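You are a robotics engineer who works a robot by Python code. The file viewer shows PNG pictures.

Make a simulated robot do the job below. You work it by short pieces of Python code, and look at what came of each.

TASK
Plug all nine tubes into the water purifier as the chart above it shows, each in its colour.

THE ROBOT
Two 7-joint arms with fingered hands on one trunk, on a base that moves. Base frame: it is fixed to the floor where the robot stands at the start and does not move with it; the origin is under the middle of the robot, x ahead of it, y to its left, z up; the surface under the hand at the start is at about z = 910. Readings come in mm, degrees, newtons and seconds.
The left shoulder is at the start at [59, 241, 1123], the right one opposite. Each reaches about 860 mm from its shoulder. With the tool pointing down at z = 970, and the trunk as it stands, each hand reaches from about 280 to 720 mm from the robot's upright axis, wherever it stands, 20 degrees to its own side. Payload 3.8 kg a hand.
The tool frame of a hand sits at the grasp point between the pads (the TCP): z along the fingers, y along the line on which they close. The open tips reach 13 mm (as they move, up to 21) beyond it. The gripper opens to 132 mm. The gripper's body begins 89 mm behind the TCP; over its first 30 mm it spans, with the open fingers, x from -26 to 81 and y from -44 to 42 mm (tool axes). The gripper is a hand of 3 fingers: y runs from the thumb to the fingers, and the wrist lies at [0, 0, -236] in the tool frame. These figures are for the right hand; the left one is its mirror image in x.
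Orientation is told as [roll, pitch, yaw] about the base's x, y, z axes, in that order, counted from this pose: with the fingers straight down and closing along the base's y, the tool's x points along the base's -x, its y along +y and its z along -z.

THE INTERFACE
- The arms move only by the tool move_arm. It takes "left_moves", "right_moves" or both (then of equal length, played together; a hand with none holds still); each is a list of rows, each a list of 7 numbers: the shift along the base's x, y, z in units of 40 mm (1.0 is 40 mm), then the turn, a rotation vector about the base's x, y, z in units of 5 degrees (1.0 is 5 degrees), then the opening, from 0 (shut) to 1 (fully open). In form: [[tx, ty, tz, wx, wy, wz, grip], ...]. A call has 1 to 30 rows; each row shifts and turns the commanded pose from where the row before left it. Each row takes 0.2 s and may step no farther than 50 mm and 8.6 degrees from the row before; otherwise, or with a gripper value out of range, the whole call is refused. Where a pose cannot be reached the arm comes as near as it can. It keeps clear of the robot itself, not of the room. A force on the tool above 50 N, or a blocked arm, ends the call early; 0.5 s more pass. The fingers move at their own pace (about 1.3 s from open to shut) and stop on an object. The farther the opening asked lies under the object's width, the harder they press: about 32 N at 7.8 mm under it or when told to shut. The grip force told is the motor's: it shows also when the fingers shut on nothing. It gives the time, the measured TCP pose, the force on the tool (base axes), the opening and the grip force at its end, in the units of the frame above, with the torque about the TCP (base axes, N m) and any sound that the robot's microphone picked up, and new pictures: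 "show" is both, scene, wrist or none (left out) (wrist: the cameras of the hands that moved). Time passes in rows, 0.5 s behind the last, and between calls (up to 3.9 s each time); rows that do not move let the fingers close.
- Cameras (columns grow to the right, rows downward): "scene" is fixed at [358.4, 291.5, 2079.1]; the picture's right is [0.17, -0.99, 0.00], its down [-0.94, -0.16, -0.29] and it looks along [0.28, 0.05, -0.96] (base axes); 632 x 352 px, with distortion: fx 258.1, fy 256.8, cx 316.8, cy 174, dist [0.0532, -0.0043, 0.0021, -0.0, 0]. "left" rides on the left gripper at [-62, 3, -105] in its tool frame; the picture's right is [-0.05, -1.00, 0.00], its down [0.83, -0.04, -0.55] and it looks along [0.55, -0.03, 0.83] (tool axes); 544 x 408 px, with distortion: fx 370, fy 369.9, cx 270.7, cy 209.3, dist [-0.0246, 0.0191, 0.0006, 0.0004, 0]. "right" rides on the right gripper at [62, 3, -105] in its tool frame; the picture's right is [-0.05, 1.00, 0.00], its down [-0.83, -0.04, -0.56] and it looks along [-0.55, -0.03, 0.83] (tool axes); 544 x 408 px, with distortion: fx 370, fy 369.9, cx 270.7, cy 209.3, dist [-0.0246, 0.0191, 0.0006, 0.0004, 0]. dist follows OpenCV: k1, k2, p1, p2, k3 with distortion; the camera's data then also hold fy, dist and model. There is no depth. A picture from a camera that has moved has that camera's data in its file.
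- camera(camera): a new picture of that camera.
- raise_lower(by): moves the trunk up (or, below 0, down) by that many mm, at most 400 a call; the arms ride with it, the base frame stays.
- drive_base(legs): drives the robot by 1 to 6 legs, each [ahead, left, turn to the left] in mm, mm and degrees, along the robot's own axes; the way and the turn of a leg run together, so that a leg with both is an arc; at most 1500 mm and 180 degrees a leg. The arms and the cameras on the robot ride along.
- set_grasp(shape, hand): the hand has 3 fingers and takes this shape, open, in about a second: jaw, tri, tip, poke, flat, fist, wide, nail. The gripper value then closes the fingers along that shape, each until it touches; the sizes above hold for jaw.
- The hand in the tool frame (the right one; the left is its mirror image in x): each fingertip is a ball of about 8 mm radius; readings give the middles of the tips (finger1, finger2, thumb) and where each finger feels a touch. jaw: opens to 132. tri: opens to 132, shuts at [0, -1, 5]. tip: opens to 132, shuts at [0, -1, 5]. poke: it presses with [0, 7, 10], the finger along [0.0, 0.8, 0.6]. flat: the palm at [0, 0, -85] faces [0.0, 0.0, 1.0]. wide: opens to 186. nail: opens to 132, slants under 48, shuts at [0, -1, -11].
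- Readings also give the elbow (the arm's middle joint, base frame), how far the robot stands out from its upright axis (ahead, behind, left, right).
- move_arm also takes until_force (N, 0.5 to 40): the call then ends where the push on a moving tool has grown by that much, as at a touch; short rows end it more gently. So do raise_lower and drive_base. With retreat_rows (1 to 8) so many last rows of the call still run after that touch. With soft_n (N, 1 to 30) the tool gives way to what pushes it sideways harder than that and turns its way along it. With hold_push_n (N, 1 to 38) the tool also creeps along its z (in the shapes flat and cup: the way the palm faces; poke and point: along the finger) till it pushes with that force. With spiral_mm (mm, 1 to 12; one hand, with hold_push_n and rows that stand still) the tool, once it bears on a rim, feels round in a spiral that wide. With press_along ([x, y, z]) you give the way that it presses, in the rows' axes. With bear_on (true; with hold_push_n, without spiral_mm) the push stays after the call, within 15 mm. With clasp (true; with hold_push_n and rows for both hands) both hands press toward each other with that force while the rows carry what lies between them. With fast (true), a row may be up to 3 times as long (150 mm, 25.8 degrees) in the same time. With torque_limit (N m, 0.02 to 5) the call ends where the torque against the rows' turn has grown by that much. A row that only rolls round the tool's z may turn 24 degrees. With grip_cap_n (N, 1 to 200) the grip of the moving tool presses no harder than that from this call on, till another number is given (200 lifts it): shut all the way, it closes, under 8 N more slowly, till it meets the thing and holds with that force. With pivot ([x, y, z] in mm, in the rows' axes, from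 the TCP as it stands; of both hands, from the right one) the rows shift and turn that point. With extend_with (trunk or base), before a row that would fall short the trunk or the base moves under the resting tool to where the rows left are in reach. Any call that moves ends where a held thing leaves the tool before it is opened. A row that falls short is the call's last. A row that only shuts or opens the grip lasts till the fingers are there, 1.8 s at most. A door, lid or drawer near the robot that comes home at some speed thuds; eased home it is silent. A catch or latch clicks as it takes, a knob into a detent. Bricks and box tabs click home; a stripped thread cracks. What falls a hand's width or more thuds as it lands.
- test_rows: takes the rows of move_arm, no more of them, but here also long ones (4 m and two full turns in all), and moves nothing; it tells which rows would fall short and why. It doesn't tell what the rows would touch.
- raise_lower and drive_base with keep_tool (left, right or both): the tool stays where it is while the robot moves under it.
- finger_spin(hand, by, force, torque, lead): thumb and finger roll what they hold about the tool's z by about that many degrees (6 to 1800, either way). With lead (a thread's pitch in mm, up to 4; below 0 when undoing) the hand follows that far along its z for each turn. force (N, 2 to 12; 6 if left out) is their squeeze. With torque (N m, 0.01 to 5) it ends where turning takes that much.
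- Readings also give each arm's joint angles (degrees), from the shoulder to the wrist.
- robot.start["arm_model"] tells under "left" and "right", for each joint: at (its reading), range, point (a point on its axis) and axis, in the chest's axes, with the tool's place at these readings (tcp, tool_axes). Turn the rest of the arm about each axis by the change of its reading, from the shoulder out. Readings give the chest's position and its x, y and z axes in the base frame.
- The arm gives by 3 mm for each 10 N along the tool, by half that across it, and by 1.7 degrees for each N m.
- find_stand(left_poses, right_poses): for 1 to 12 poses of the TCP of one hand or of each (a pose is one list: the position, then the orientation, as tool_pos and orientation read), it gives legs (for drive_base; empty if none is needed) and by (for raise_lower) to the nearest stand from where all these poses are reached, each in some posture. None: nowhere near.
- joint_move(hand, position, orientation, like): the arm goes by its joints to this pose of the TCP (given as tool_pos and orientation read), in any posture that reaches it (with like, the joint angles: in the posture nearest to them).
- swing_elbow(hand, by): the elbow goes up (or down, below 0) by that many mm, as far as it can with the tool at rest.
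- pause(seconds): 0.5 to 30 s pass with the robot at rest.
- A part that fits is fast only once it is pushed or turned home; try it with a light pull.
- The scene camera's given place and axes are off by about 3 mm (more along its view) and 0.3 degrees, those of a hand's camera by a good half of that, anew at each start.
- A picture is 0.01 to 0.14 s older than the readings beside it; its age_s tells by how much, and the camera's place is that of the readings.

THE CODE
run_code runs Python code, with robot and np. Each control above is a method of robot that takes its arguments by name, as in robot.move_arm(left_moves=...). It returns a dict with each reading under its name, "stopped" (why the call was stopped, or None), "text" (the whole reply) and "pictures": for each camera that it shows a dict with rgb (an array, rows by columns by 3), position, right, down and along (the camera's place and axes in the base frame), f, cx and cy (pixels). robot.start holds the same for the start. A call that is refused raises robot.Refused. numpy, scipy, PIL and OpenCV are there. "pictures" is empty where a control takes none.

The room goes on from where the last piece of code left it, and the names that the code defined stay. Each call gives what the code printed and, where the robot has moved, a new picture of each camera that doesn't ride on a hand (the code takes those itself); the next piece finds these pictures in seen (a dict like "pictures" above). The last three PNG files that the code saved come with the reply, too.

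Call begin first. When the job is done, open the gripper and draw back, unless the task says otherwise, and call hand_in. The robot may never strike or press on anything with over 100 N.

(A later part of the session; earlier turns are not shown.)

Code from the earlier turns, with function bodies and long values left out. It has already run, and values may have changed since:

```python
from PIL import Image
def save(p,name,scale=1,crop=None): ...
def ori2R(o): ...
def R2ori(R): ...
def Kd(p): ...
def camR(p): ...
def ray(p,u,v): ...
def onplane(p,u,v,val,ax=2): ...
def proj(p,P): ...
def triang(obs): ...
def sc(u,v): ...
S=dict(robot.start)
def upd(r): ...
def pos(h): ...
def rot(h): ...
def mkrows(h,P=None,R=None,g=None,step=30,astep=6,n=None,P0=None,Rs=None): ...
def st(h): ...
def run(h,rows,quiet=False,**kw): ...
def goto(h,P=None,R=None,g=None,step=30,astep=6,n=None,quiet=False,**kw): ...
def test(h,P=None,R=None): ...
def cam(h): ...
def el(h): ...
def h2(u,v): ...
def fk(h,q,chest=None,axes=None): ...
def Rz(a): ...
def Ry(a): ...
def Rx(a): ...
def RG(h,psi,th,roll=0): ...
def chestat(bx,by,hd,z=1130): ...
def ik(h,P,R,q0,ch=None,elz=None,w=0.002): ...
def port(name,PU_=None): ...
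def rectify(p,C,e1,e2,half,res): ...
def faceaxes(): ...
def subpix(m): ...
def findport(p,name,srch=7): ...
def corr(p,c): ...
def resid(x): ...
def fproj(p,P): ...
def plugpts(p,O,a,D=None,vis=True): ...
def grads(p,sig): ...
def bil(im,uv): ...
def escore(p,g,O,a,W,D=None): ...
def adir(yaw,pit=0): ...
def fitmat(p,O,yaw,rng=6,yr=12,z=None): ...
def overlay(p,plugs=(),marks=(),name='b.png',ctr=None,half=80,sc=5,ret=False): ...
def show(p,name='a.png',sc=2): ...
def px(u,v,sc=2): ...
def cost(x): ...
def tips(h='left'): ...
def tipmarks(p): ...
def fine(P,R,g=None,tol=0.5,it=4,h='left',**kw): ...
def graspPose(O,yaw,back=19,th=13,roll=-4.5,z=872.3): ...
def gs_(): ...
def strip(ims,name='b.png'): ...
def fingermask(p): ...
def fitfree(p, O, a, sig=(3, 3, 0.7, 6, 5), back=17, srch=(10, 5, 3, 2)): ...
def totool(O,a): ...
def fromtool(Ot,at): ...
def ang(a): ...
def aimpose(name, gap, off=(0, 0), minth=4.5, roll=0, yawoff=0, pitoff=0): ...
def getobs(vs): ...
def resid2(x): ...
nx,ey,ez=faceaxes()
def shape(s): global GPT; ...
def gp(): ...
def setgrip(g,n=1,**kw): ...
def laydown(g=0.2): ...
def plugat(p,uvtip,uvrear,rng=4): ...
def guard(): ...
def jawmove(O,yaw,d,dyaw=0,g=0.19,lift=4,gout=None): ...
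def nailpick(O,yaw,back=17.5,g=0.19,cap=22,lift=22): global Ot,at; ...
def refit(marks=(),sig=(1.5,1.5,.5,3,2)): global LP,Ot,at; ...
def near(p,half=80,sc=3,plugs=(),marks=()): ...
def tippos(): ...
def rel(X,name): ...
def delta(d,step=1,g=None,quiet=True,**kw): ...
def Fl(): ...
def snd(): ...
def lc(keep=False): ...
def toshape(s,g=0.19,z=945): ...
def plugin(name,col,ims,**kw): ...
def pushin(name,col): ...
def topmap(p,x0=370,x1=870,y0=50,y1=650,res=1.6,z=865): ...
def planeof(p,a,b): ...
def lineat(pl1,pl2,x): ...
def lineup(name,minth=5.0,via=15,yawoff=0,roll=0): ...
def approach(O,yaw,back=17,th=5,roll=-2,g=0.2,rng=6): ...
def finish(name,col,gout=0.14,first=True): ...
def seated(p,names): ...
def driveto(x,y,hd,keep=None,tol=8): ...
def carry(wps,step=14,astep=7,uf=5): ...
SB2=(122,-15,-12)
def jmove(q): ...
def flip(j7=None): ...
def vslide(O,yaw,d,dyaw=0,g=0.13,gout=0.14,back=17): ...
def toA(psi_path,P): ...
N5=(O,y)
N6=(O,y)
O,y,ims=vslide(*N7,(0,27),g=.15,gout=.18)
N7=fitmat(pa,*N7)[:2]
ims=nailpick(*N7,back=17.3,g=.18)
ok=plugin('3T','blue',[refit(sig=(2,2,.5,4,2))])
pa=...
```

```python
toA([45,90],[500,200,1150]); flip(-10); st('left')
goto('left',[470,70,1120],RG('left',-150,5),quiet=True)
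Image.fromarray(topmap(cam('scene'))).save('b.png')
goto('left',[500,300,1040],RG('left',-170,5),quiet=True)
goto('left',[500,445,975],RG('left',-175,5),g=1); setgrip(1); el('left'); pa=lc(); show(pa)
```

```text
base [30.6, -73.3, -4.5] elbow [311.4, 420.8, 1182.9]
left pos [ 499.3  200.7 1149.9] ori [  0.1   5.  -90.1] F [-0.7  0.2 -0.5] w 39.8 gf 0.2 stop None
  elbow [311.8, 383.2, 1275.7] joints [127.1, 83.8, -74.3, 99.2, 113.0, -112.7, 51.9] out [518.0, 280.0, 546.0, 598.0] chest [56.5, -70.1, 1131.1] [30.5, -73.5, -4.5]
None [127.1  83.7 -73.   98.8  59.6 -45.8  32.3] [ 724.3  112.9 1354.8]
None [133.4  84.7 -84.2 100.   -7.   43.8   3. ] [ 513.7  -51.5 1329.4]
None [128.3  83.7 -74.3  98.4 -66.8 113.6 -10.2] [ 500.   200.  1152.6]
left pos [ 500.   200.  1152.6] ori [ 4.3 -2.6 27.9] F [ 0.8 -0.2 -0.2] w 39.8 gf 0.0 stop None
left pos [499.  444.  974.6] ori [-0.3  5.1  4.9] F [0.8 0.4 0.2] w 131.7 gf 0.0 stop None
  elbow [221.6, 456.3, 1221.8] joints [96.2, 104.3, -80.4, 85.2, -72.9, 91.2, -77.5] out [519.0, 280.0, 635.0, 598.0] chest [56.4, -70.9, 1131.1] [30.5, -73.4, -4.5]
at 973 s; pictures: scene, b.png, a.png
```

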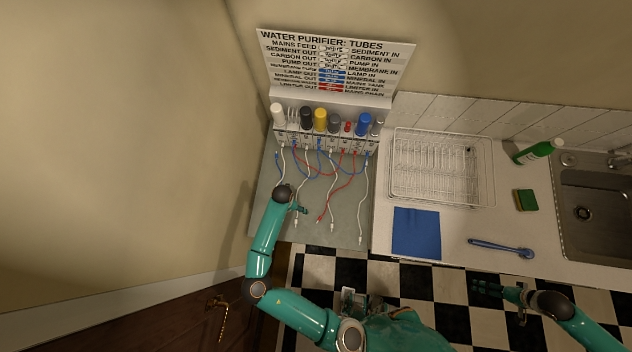

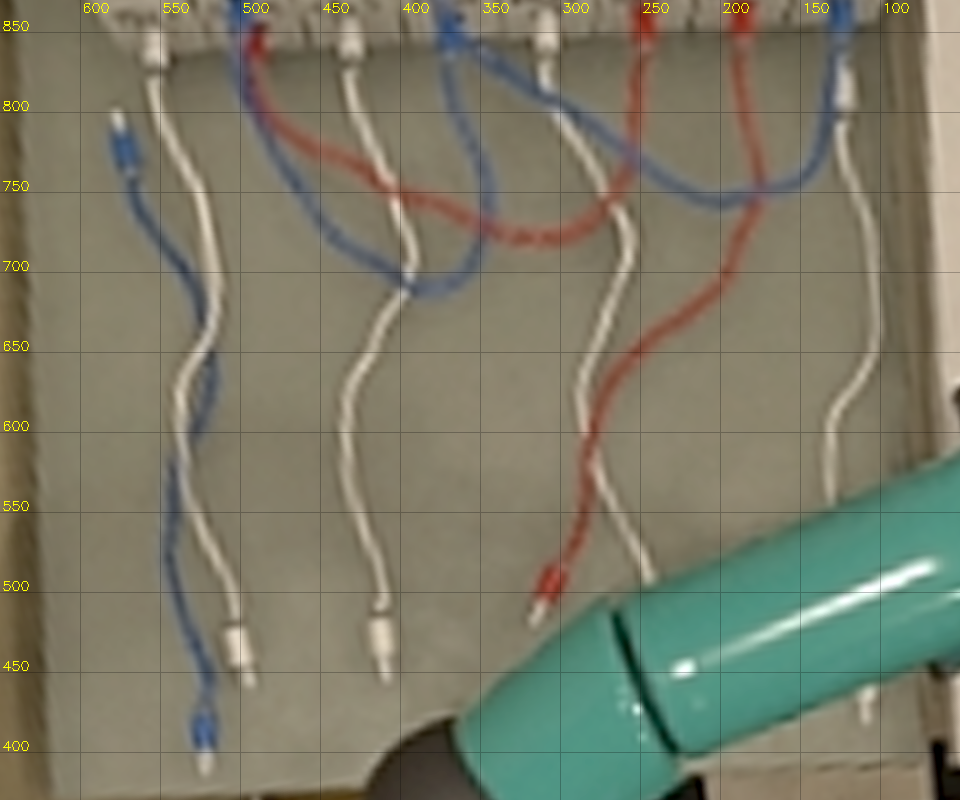

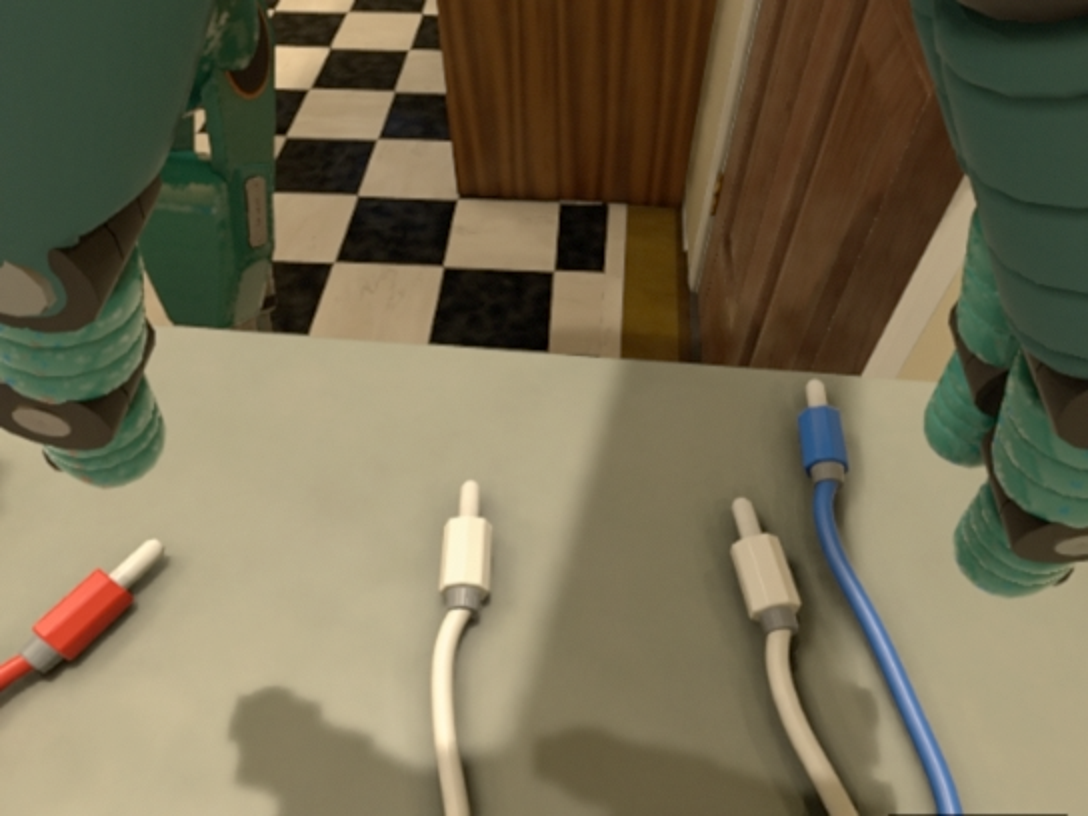

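```python
N3=plugat(pa,(471,480),(461,610)); setgrip(.18)
ims=nailpick(*N3,back=17.3,g=.18)
if ims:
    strip(ims)
    ok=carry([(525,385,940,-135),(600,340,980,-90),(680,315,1005,-45)])
    if ok: driveto(*SB2,keep='left'); ok=carry([(765,308,1005,-12)])
    st('left'); pa=lc(); show(pa)
```

```text
plug [460.7 413.1 868.2] -170.8 0.207 len 44.4
fit [461.6 414.3 868.2] -171.2 0.217
fit [461.1 413.4 868.2] -171.3 0.229
gp [479.4 416.4 869.5] [0.1, 0.1, 2.1] [[-15.7, 15.3, -3.2], None, [-3.7, -17.6, -2.8]]
closed [ 1.6 -0.3  0.   7.4  0.4] 53 [18.5 -3.1 -9. ] [ 98.9 -12.8   7.4]
left pos [478.6 417.6 878.6] ori [1.7 4.9 9. ] F [0.1 0.3 0.3] w 7.1 gf 15.6 stop None
  tips [[-11.4, 10.1, -11.2], [11.5, 11.5, -11.2], [-0.3, -12.7, -12.4]] touch [[-7.1, 5.6, -11.3], [11.2, 5.8, -9.9], [1.6, -7.5, -11.7]] T [-0.02, 0.02, 0.0]
refit [-0.1 -0.1 -0.1  1.8 -0.1] 51 [18.3 -3.5 -9. ] [ 98.5 -15.9   7.3]
 at [526.2 384.5 939.3] F [-1.3, -0.3, -1.2] w 6.9 gf 15.5 j [-72.2  83.3 -30. ] el [248.5, 449.2, 1206.0]  []
 at [597.9 340.  979.1] F [0.2, -0.5, -0.4] w 6.9 gf 15.7 j [-73.9  86.8  17.5] el [303.1, 421.9, 1205.1]  []
 at [ 679.6  314.3 1004.2] F [-0.1, 0.1, 0.5] w 6.9 gf 15.5 j [-77.6  90.5  56. ] el [369.6, 357.0, 1200.1]  []
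base [128.7, -13.0, -12.7] elbow [404.5, 469.7, 1226.8]
 at [ 763.9  308.6 1007.2] F [-0.8, 0.5, -1.3] w 6.8 gf 15.1 j [-80.   88.  105.9] el [469.1, 425.2, 1212.1]  []
left pos [764.7 307.6 995.9] ori [ -0.1   5.1 168. ] F [-0.8  0.5 -1.3] w 6.8 gf 15.1 stop None
at 1004 s; pictures: scene, b.png, a.png
```

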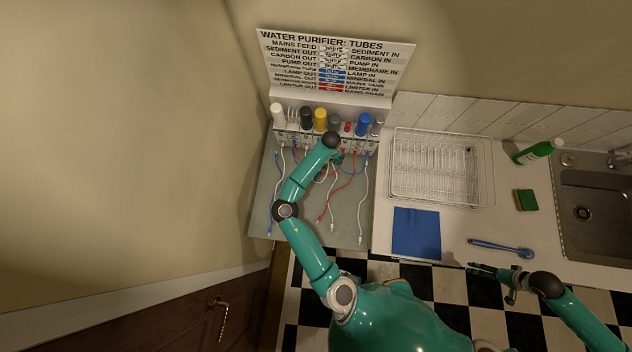

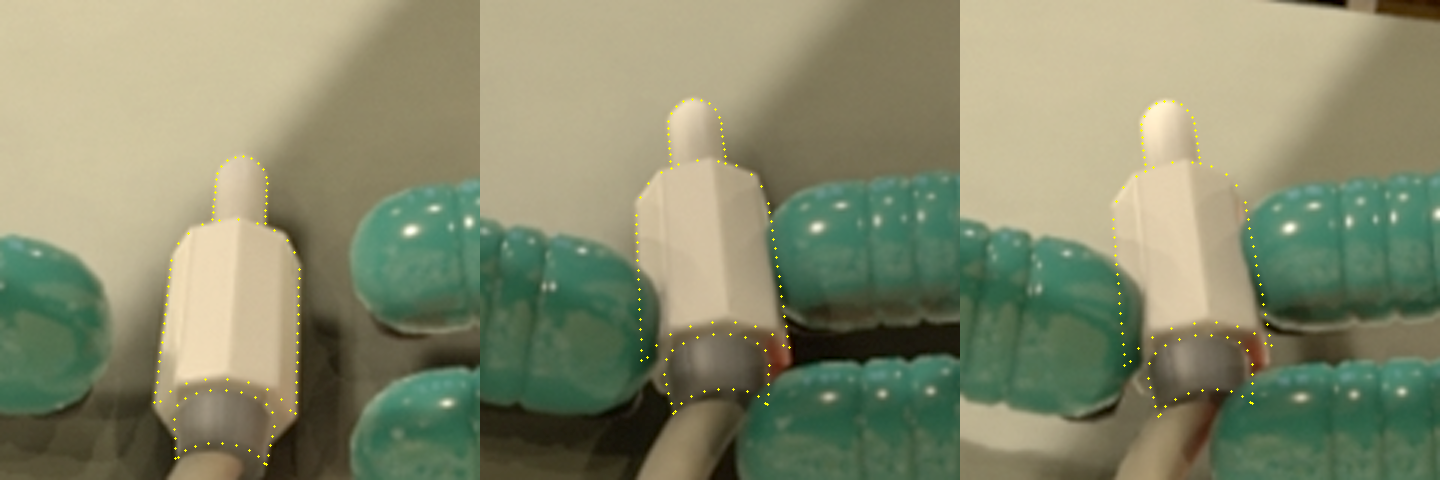

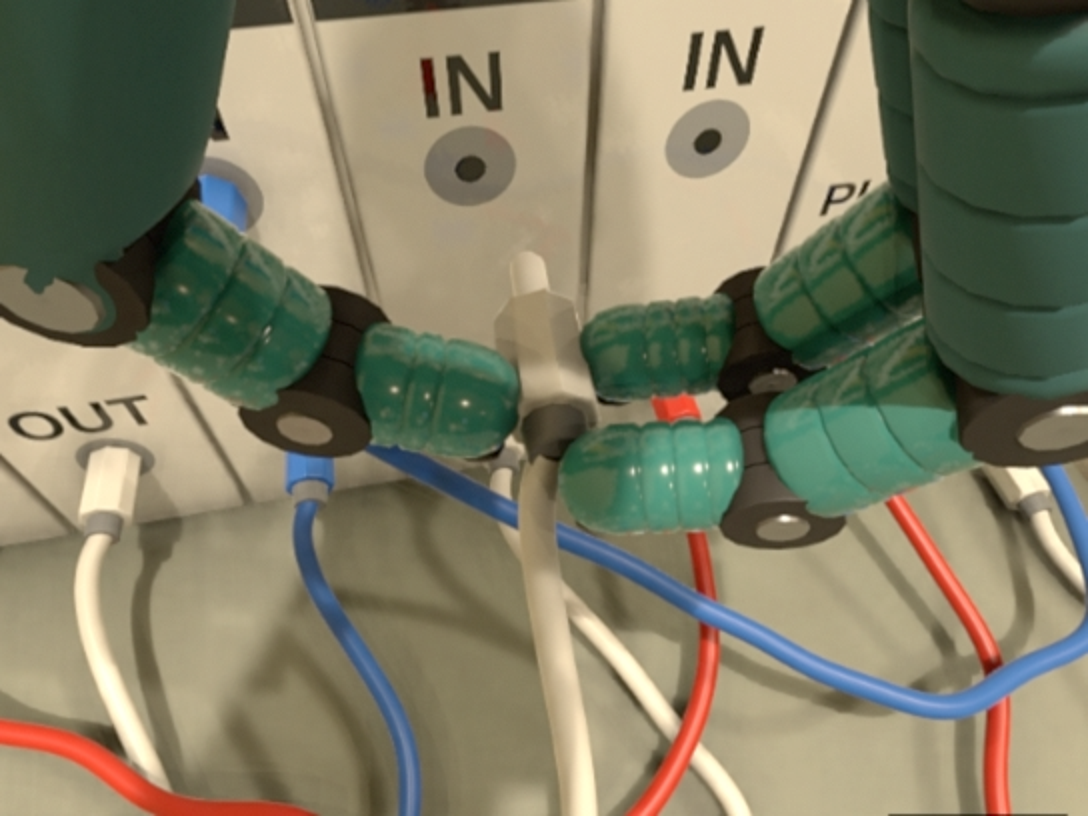

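```python
ok=carry([(798,309,1005,-7)])
ok=plugin('4T','white',[refit(sig=(2,2,.5,4,2))],via=6)
if ok: toA([-60,-120,-170],[500,480,975]); toshape('jaw',1); pa=lc(); show(pa)
```

```text
at [ 798.7  308.  1005.7] F [-0.4, -0.1, -0.8] w 6.8 gf 15.3 j [-81.6  89.  105.9] el [495.7, 398.3, 1203.4]  []
refit [-0.4 -0.3 -0.1  2.1 -0.5] 52 [17.8 -3.7 -8.7] [ 97.7 -19.5   8.1]
refit [ 0.2 -0.1 -0.   0.  -0.4] 48 [17.9 -3.7 -8.6] [ 97.7 -19.6   8.8]
refit [ 0.1 -0.  -0.   0.1 -0.1] 49 [18.1 -3.7 -8.5] [ 97.6 -19.8   9.1]
4T score 0.85 port [ 0.   0.6 -0.1] tip [-10.2   0.2   0.9] axis [ 3.1 -0.2]
 in [ 7.7  0.6 -0.9] [-2.5 -0.7 -0.3] 
   [8.5 1.  0.4] [-3.3 -1.1 -0.7] 5.7  []
   [8.9 0.6 0.3] [-5.3 -0.9  0.4] 5.7  []
   [10.4  0.8  0.6] [-8.2 -0.1 -0.8] 5.7  []
   [11.5  0.9  0.4] [-11.7  -1.2   0.6] 5.7  []
   [15.2  1.2 -0.1] [-8.7 -1.7  0.1] 5.7  ['heard: snap']
 pull [ 5.2 -3.   0.5] moved -1.0 []
left pos [ 801.2  311.4 1021.4] ori [ -0.1   5.2 171.6] F [-0.2 -0.5 -0.3] w 18.6 gf 0.1 stop None
OK {'0B': 'white', '1B': 'red', '2B': 'white', '3B': 'blue', '7B': 'blue', '6B': 'red', '4B': 'white', '5B': 'red', '1M': 'blue', '3T': 'blue', '4T': 'white'}
base [26.7, -70.6, -4.7] elbow [341.2, 375.1, 1216.6]
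left pos [501.6 478.5 972.5] ori [0.  5.1 9.8] F [0.3 0.5 0. ] w 39.0 gf 0.1 stop None
  elbow [223.7, 454.2, 1204.9] joints [84.2, 102.4, -66.4, 76.3, -74.6, 94.2, -79.6] out [524.0, 280.0, 663.0, 598.0] chest [52.0, -71.1, 1128.6] [26.5, -70.7, -4.7]
at 1035 s; pictures: scene, b.png, a.png
```

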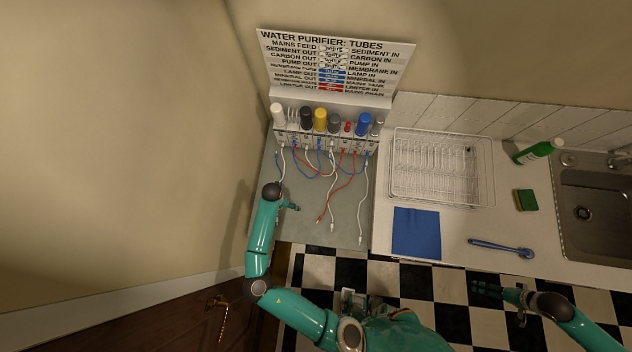

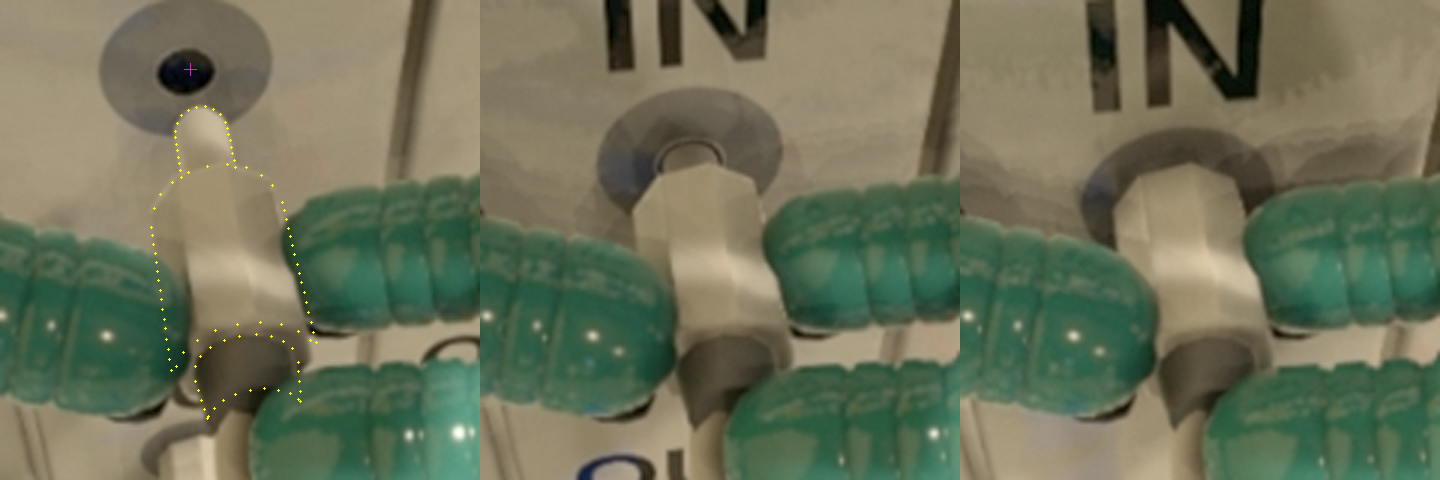

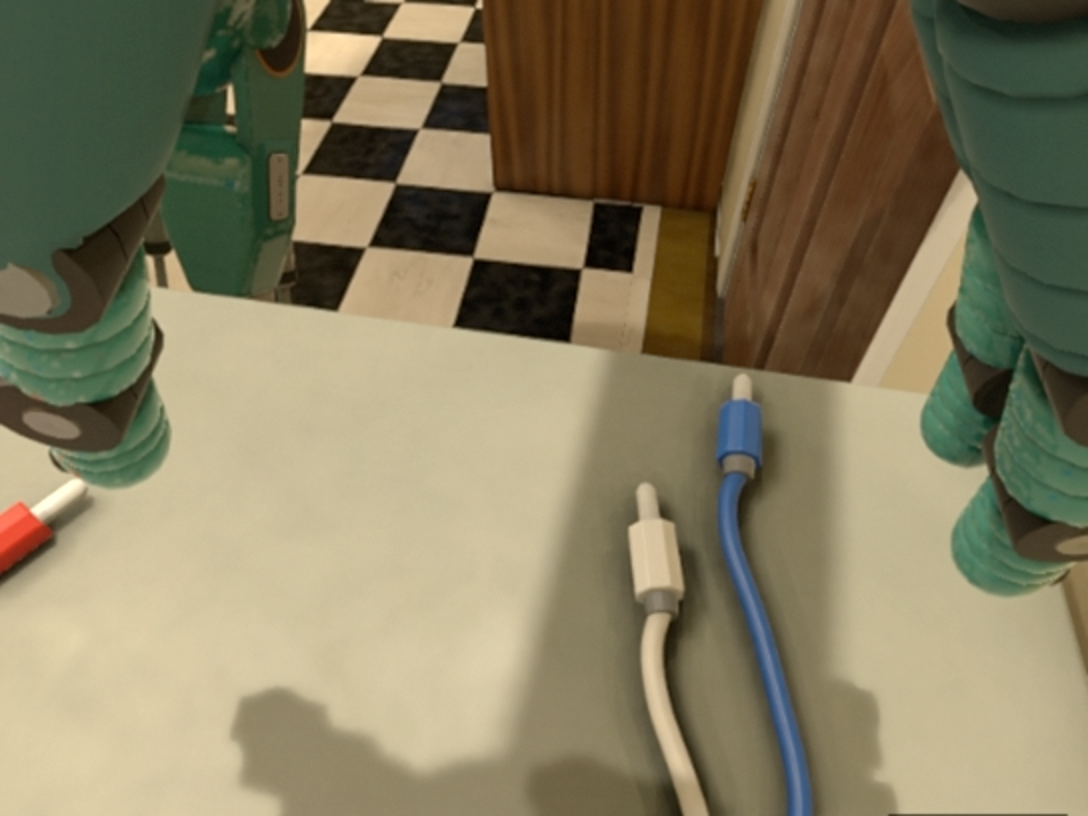

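```python
N1=plugat(pa,(645,483),(661,614)); N0=plugat(pa,(743,374),(736,476)); setgrip(.14)
O,y,ims=vslide(*N1,(10,-34),g=.14,gout=.18); N1=(O,y)
toshape('nail',.18); pa=lc(); N1=fitmat(pa,*N1)[:2]
ims=nailpick(*N1,back=17,g=.18)
if ims:
    strip(ims)
    ok=carry([(530,450,940,-130),(590,420,985,-90),(650,410,1005,-45)])
    if ok: driveto(*SB2,keep='left'); ok=carry([(750,425,1010,-12)])
    if ok: driveto(126,25,-18,keep='left')
    st('left'); pa=lc(); show(pa)
```

```text
plug [454.  501.5 868.2] -164.8 0.268 len 44.2
plug [400.5 525.7 868.2] -177.8 0.206 len 45.1
fit [455.4 502.  868.2] -165.1 0.257
fit [455.  502.6 868.2] -164.9 0.264
gp [471.3 504.7 871.1] [-0.3, -0.8, 0.3] [None, None, [-5.3, -21.6, 15.9]]
now at [465.1 466.7 868.2] -158.9 0.213 j7 -71.0
fit [464.4 467.2 868.2] -159.3 0.192
fit [465.4 467.5 868.2] -159.2 0.181
gp [480.7 473.2 869.2] [-0.3, 1.3, 0.3] [[-16.2, 15.5, -3.3], None, None]
closed [ 1.  -0.1 -0.   8.8  0.1] 56 [ 17.7  -3.9 -10.1] [ 98.4 -15.9   7.8]
left pos [481.6 474.2 880.1] ori [ 2.2  5.  20.7] F [0.7 0.9 0.3] w 6.0 gf 14.7 stop None
  tips [[-11.9, 9.3, -12.1], [12.0, 10.5, -9.5], [-0.8, -12.5, -13.4]] touch [[-5.7, 6.8, -11.5], [9.7, 6.4, -9.1], [0.9, -6.5, -12.2]] T [0.0, 0.0, 0.02]
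refit [-0.1 -0.1 -0.1  2.1 -0.9] 47 [17.4 -4.4 -9.8] [ 97.6 -19.5   9.2]
 at [527.8 450.2 940.1] F [-0.7, 0.1, -0.5] w 5.7 gf 15.7 j [-73.   87.4 -37.1] el [244.1, 455.6, 1184.9]  []
 at [590.1 421.  984.2] F [-0.3, 0.2, 0.2] w 5.6 gf 15.1 j [-78.9  94.7   4.5] el [290.4, 432.0, 1179.9]  []
 at [ 650.   408.6 1005.8] F [-0.3, -0.2, -0.2] w 4.3 gf 15.8 j [-83.2  95.4  44.3] el [344.2, 387.5, 1178.9]  []
base [127.6, -14.1, -11.8] elbow [344.7, 492.9, 1227.7]
 at [ 749.2  423.7 1010.2] F [-0.4, 0.8, 0.0] w 4.3 gf 15.9 j [-81.8  92.6  89.2] el [435.6, 457.3, 1192.1]  []
base [119.7, 26.1, -18.0] elbow [436.5, 492.4, 1205.2]
left pos [750.2 423.7 999.1] ori [ -0.1   5.  167.8] F [-0.9 -0.9 -0.2] w 4.3 gf 15.7 stop None
at 1088 s; pictures: scene, b.png, a.png
```

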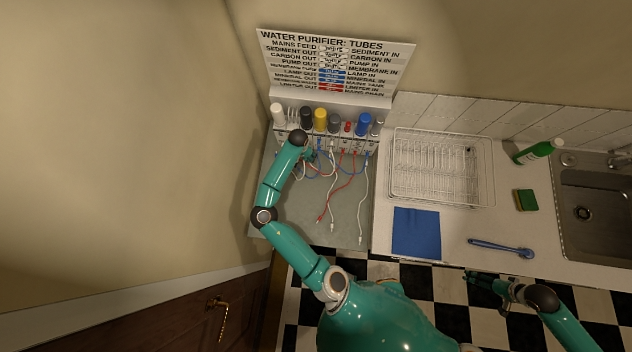

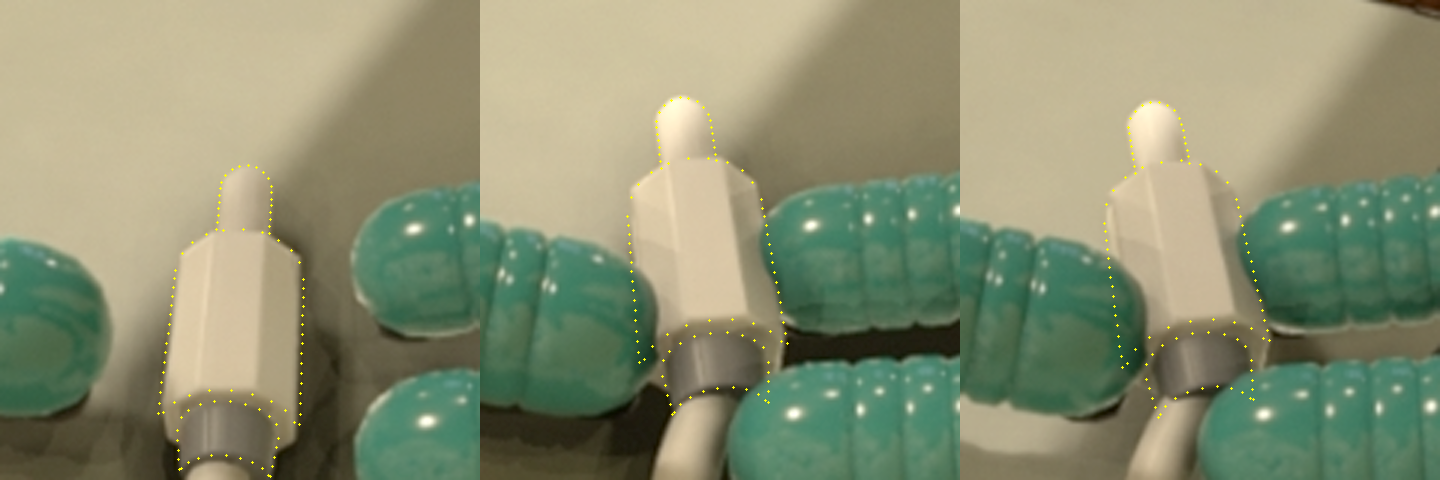

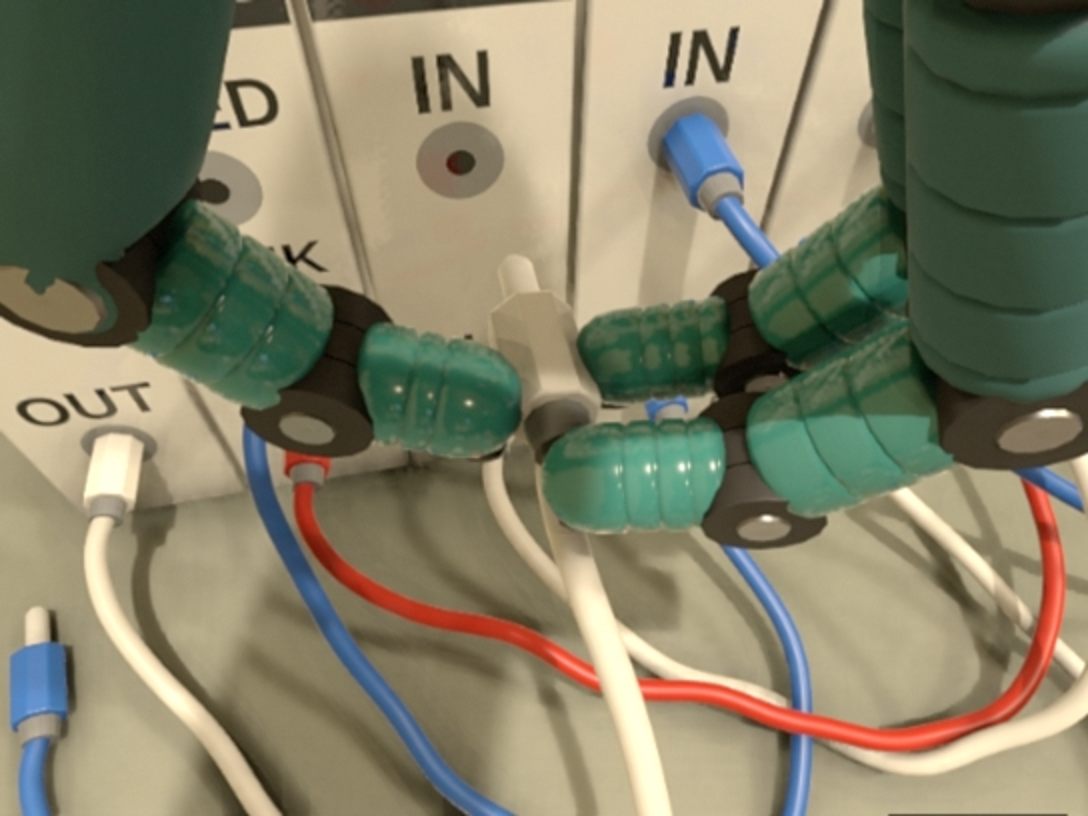

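```python
ims=[refit(sig=(2,2,.7,6,3)),refit(sig=(2,2,.7,4,4))]; strip(ims); gs_()
```

```text
refit [-0.4 -0.9 -0.1  4.1 -1.5] 50 [16.9 -4.6 -9.2] [ 95.7 -26.5  11.8]
refit [ 0.1 -0.  -0.1  0.  -0. ] 50 [17.  -4.6 -9.1] [ 95.7 -26.5  11.8]
  tips [[-12.5, 7.5, -11.4], [12.1, 10.5, -8.9], [-0.2, -11.7, -12.8]] touch [[-5.4, 6.0, -11.3], [9.9, 6.0, -9.1], [2.2, -7.6, -9.9]] T [-0.03, -0.01, 0.0]
at 1088 s; pictures: b.png
```

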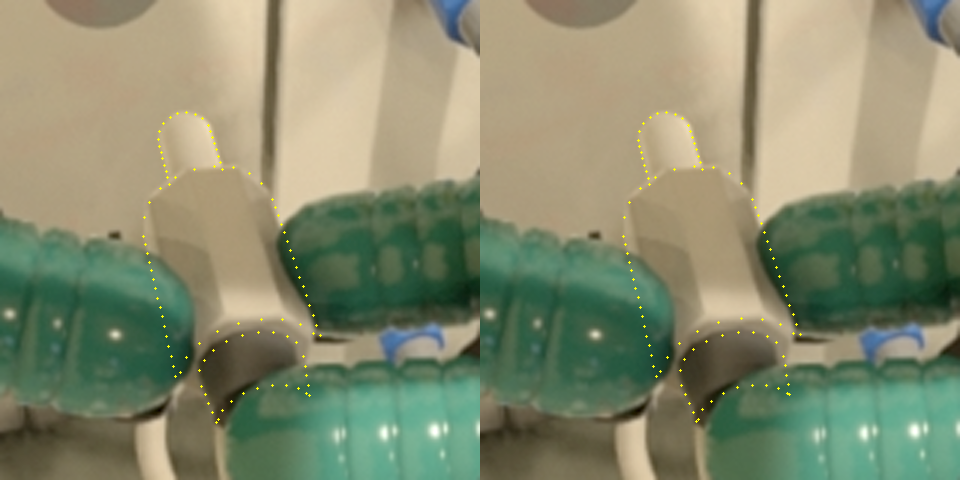

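```python
ok=carry([(795,427,1005,-12)])
im=lineup('2T',via=6,yawoff=1.5)
e=rel(tippos(),'2T')[0]; delta(nx*(7-e),step=1.5,until_force=7); print(rel(tippos(),'2T'),Fl())
for i in range(3):
    if Fl()[0]<-7: break
    delta(nx*2,until_force=7); print(rel(tippos(),'2T'),Fl(),snd())
gs_(); strip([im,near(lc())])
```

```text
at [ 793.9  428.  1005. ] F [0.0, -0.2, -0.4] w 4.3 gf 15.4 j [-82.3  92.4  90.1] el [483.9, 459.9, 1188.2]  []
refit [ 0.2  0.2 -0.  -0.  -0. ] 51 [17.2 -4.8 -9. ] [ 95.7 -26.5  11.9]
refit [ 0.1 -0.1 -0.   0.2 -0.1] 52 [17.3 -4.8 -8.9] [ 95.6 -26.8  12.1]
2T score 0.83 port [0.  0.7 1. ] tip [-8.6  0.1  0.2] axis [4.8 0.1]
refit [ 0.1  0.1 -0.1 -0.2  0. ] 52 [17.3 -4.9 -8.9] [ 95.7 -26.4  12.1]
2T score 0.8 port [-0.   0.1  0.1] tip [-9.1  0.3  0.4] axis [4.5 0.1]
[7.2 2.1 1.2] [-3.3 -0.  -0.3]
[9.6 1.9 1.2] [-5.  -1.2 -0.7] []
[9.6 2.8 0.4] [-7.1 -0.7  0.8] []
  tips [[-10.7, 7.4, -12.1], [12.1, 10.5, -8.9], [0.5, -12.1, -12.3]] touch [[-5.9, 4.7, -11.7], [9.5, 5.3, -8.8], [1.9, -6.0, -9.4]] T [0.0, -0.08, 0.01]
at 1096 s; pictures: scene, b.png
```

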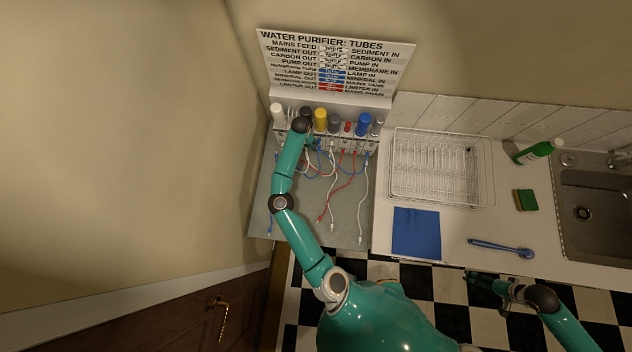

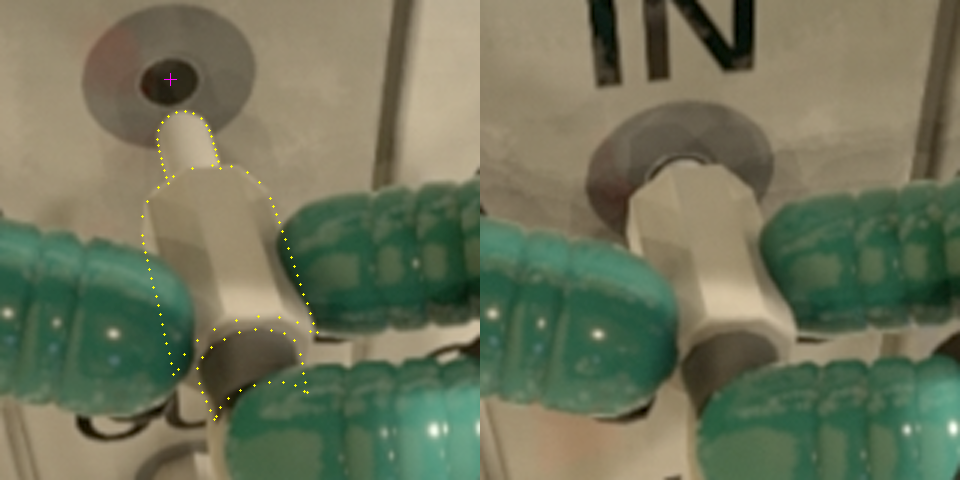

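```python
ok,ims=pushin('2T','white'); print(ok); strip(ims)
if ok: goto('left',[725,430,1070],RG('left',5,5),g=1,quiet=True); setgrip(1); pa=lc(); show(pa); seated(pa,['2T','3T','1M'])
```

```text
[10.9  1.8 -0.2] [-10.   -0.1   1.1] 3.1  []
   [10.5  2.2  0.2] [-12.2  -1.3   1.3] 3.1  []
   [14.3  1.1  0.5] [-9.5 -0.5 -0.3] 3.1  ['heard: snap']
 pull [ 7.1 -0.5  0.6] moved -0.2 []
left pos [ 796.2  430.3 1021.9] ori [ -0.8   7.1 169.2] F [ 0.1 -0.5  0.3] w 19.5 gf 0.1 stop None
True
2T [-2.   0.4 -0.   0.1  0. ] 83
3T [-3.1  0.9 -0.1 -0.1  0.1] 84
1M [-1.6  0.8  0.   0.8  0. ] 94
at 1107 s; pictures: scene, b.png, a.png
```

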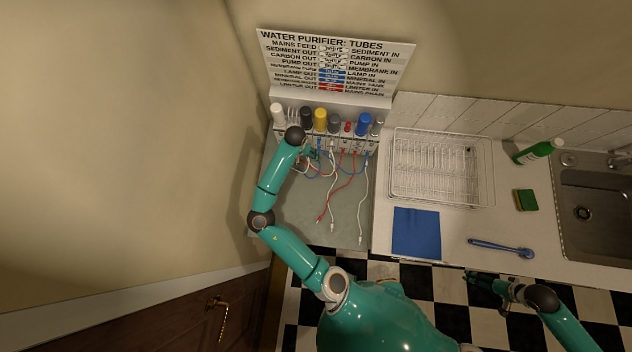

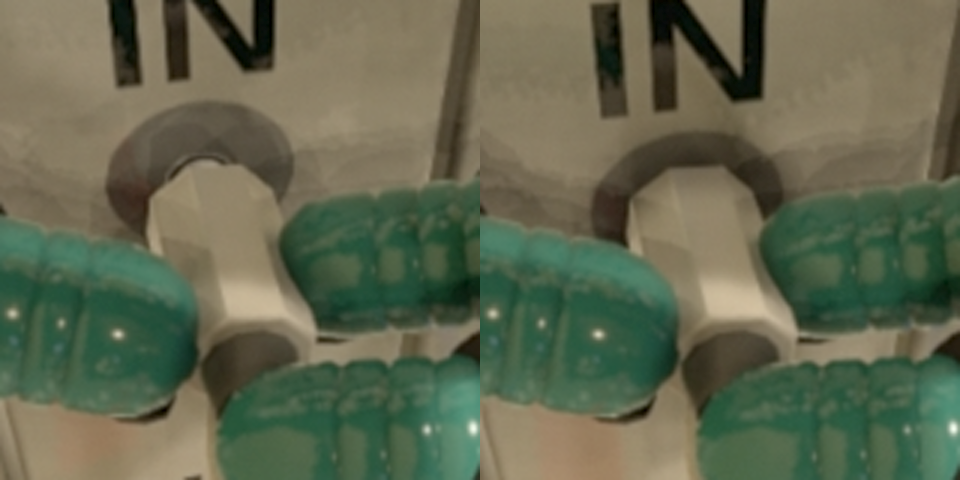

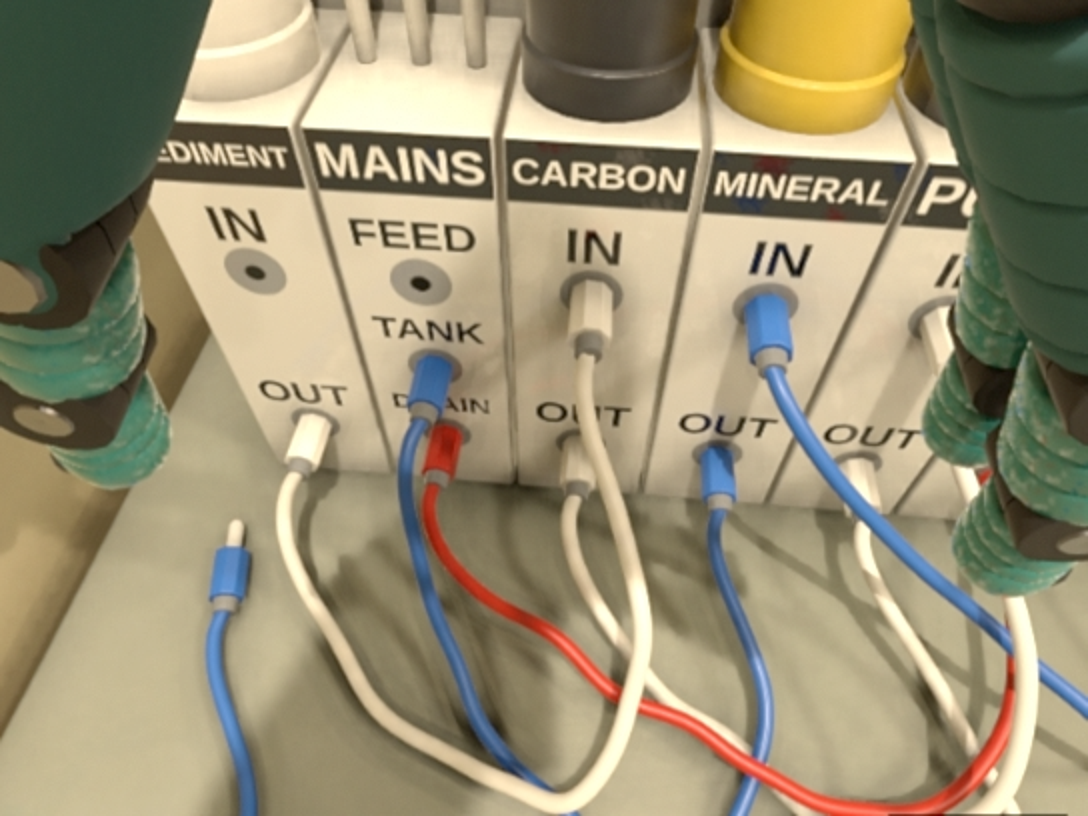

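```python
toA([-60,-120,-177],[455,510,975]); setgrip(.6); pa=lc(); N0=fitmat(pa,*N0)[:2]; print(N0); setgrip(.18)
ims=nailpick(*N0,back=17,g=.18)
if ims:
    strip(ims)
    ok=carry([(410,510,1000,-175),(400,470,1095,-170),(405,350,1100,-150),(420,240,1100,-120)],step=20)
    save(cam('scene'),'a.png',7,(245,135,385,255))
```

```text
base [34.2, -68.7, -4.8] elbow [219.5, 454.5, 1219.1]
left pos [454.6 509.4 974.6] ori [-0.1  5.   2.9] F [ 0.1  0.2 -0.5] w 39.6 gf 0.0 stop None
  elbow [180.0, 465.9, 1230.5] joints [71.0, 113.3, -60.2, 82.8, -68.9, 89.1, -90.7] out [468.0, 280.0, 690.0, 598.0] chest [57.3, -69.4, 1125.7] [34.1, -68.9, -4.8]
(array([401.4, 526.1, 868.2]), np.float64(-178.3961374300806))
fit [401.9 526.6 868.2] -178.8 0.225
fit [400.7 525.9 868.2] -178.7 0.227
gp [417.2 527.3 869.4] [0.2, 0.3, 0.3] [[-6.5, 4.7, -11.4], [10.4, 6.2, -8.3], [2.4, -6.6, -10.5]]
closed [-0.2  0.7  0.   2.7  0.4] 58 [ 16.2  -2.2 -10.4] [99.6 -4.8  7.5]
left pos [416.5 527.7 877.3] ori [1.9 4.8 1.3] F [-0.2  0.1  0. ] w 7.3 gf 15.1 stop None
  tips [[-11.6, 10.0, -10.6], [11.4, 12.5, -11.2], [-0.3, -13.2, -12.0]] touch [[-9.3, 5.0, -11.2], [10.7, 6.0, -9.9], [0.1, -8.8, -11.0]] T [0.01, -0.02, 0.01]
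refit [-0.4 -0.7 -0.1  1.8  0.4] 55 [ 15.8  -2.  -10.5] [99.5 -7.9  6.7]
 at [409.8 511.3 999.9] F [-0.3, -0.5, -0.7] w 6.9 gf 15.1 j [-62.2  84.7 -91.2] el [140.0, 456.7, 1265.5]  []
 at [ 399.   469.9 1093.7] F [0.2, -0.2, -0.1] w 6.9 gf 16.0 j [-60.9  99.7 -79.8] el [125.1, 453.7, 1277.2]  []
 at [ 405.4  350.  1101.1] F [-0.2, 0.5, -0.8] w 6.7 gf 15.3 j [-55.4  99.4 -36.6] el [141.0, 446.8, 1278.9]  []
 at [ 421.6  238.7 1100.6] F [0.4, 0.0, 0.0] w 6.7 gf 15.1 j [-60.4 110.7  23.7] el [240.4, 453.1, 1199.0]  []
at 1154 s; pictures: scene, b.png, a.png
```

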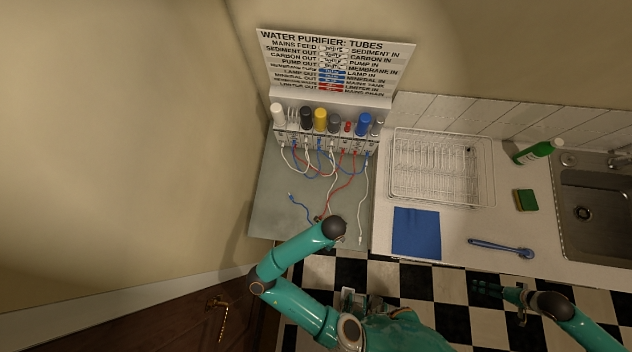

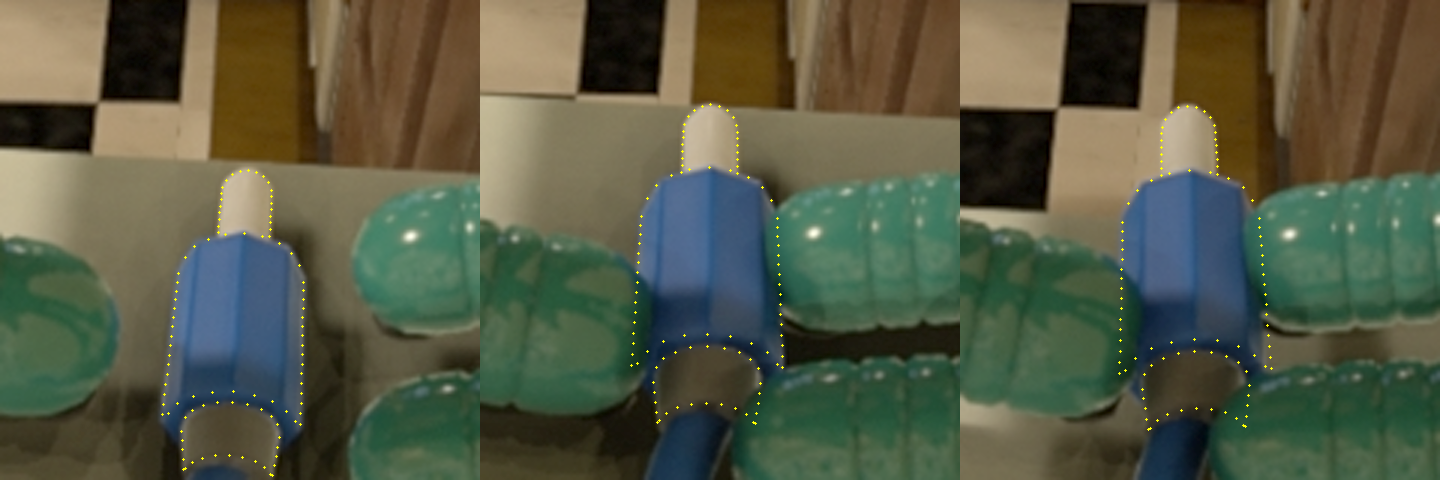

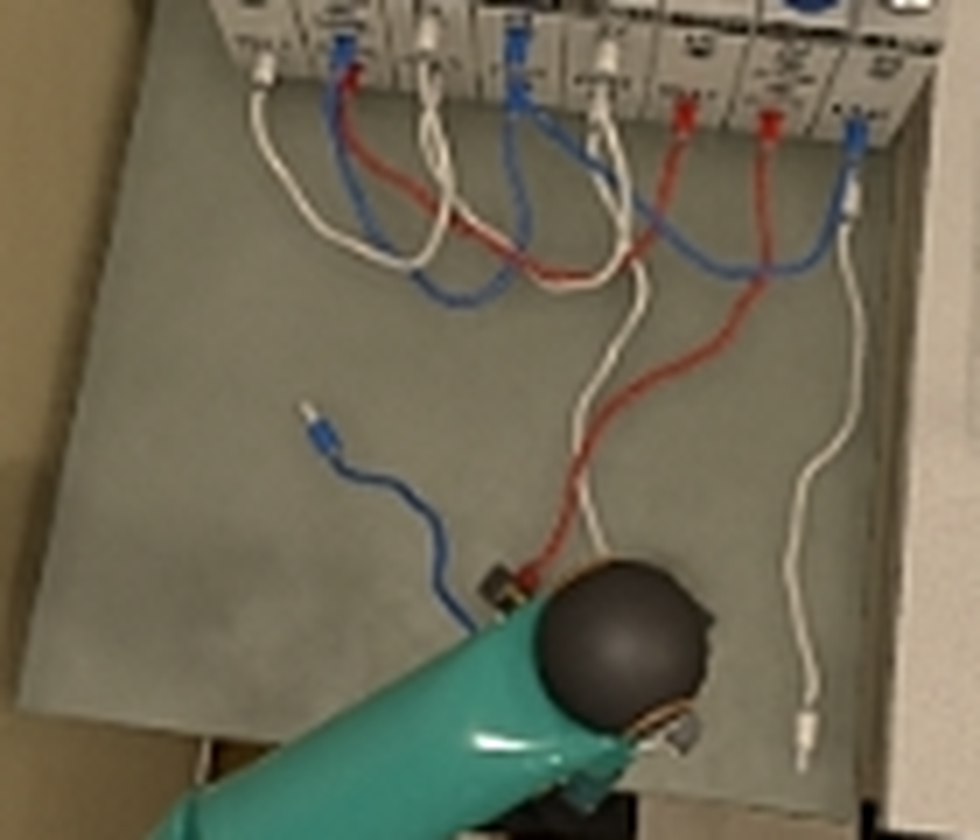

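```python
ok=carry([(520,210,1080,-80),(660,200,1040,-40)],step=20)
if ok: driveto(*SB2,keep='left'); ok=carry([(770,190,990,-10)])
if ok: ok=plugin('6M','blue',[refit(sig=(2,2,.5,4,2))],via=10)
if ok:
    goto('left',[720,200,1070],RG('left',0,5),g=.3,quiet=True); Image.fromarray(topmap(cam('scene'))).save('a.png')
```

```text
at [ 518.7  209.7 1079.2] F [0.5, 1.0, -0.6] w 6.7 gf 15.4 j [-73.1 106.6  59.5] el [313.8, 418.5, 1188.9]  []
 at [ 659.7  201.6 1039.3] F [0.1, 0.7, -1.1] w 6.7 gf 15.5 j [-90.9 103.9  82.8] el [391.3, 336.6, 1168.6]  []
base [123.4, -16.5, -12.1] elbow [461.0, 433.1, 1184.7]
 at [770.  191.3 987.9] F [0.8, 0.1, -0.1] w 6.7 gf 15.8 j [-92.1  97.4 122.2] el [515.5, 369.6, 1149.7]  []
refit [-0.1  0.1 -0.   1.   1.1] 55 [ 15.6  -2.3 -10.8] [99.4 -9.7  4.8]
refit [-0.1  0.2 -0.1  1.  -1.1] 46 [ 15.5  -2.8 -10.4] [ 99.1 -11.5   6.7]
refit [ 0.2  0.3  0.  -1.5  1.6] 54 [ 15.7  -2.7 -10.8] [99.5 -8.9  4. ]
6M score 0.89 port [ 0.  -0.2  1. ] tip [-7.5 -2.1  3.1] axis [1.7 2.9]
refit [ 0.1 -0.2 -0.   0.6  0.2] 56 [ 15.8  -2.6 -10.8] [99.4 -9.9  3.8]
6M score 0.88 port [-0.   0.3 -0.2] tip [-6.7 -0.2  0.6] axis [1.7 3. ]
 in [ 1.2  0.6 -1. ] [-4.   0.3  0.9] stopped in row 10 (left hand): the force on the to
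NOT ENTERED
FAILED {'0B': 'white', '1B': 'red', '2B': 'white', '3B': 'blue', '7B': 'blue', '6B': 'red', '4B': 'white', '5B': 'red', '1M': 'blue', '3T': 'blue', '4T': 'white', '2T': 'white'}
at 1184 s; pictures: scene, b.png
```

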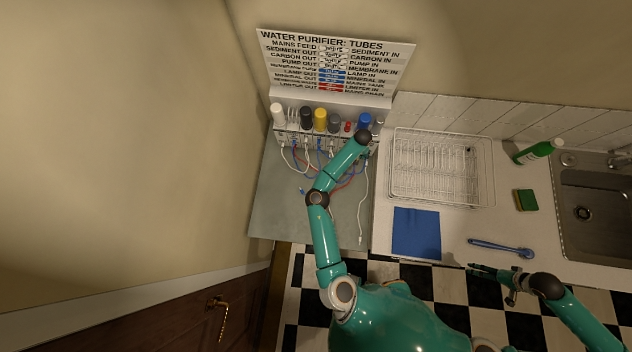

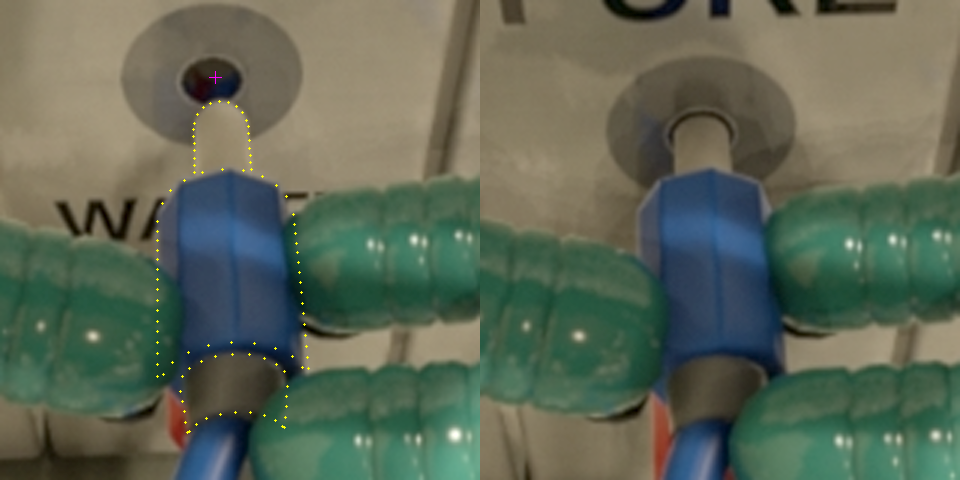

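```python
print(S.get('left_touch'),S['left_ft_torque'])
delta(-nx*3.5); delta(ez*1.5); print(rel(tippos(),'6M'),Fl()); im=near(lc())
ok,ims=pushin('6M','blue'); print(ok); strip([im]+ims)
if ok:
    goto('left',[720,200,1070],RG('left',0,5),g=.3,quiet=True); Image.fromarray(topmap(cam('scene'))).save('a.png')
```

```text
[[-9.2, 4.0, -10.3], [11.1, 6.2, -9.8], [0.8, -7.4, -11.5]] [0.0, -0.04, -0.01]
[-0.3 -0.2  0.7] [-0.9 -0.4 -1.1]
 in [ 3.9 -0.5  1.8] [ 1.8 -0.1  1.3] stopped in row 5 (left hand): the force on the too
NOT ENTERED
False
at 1188 s; pictures: scene, b.png
```

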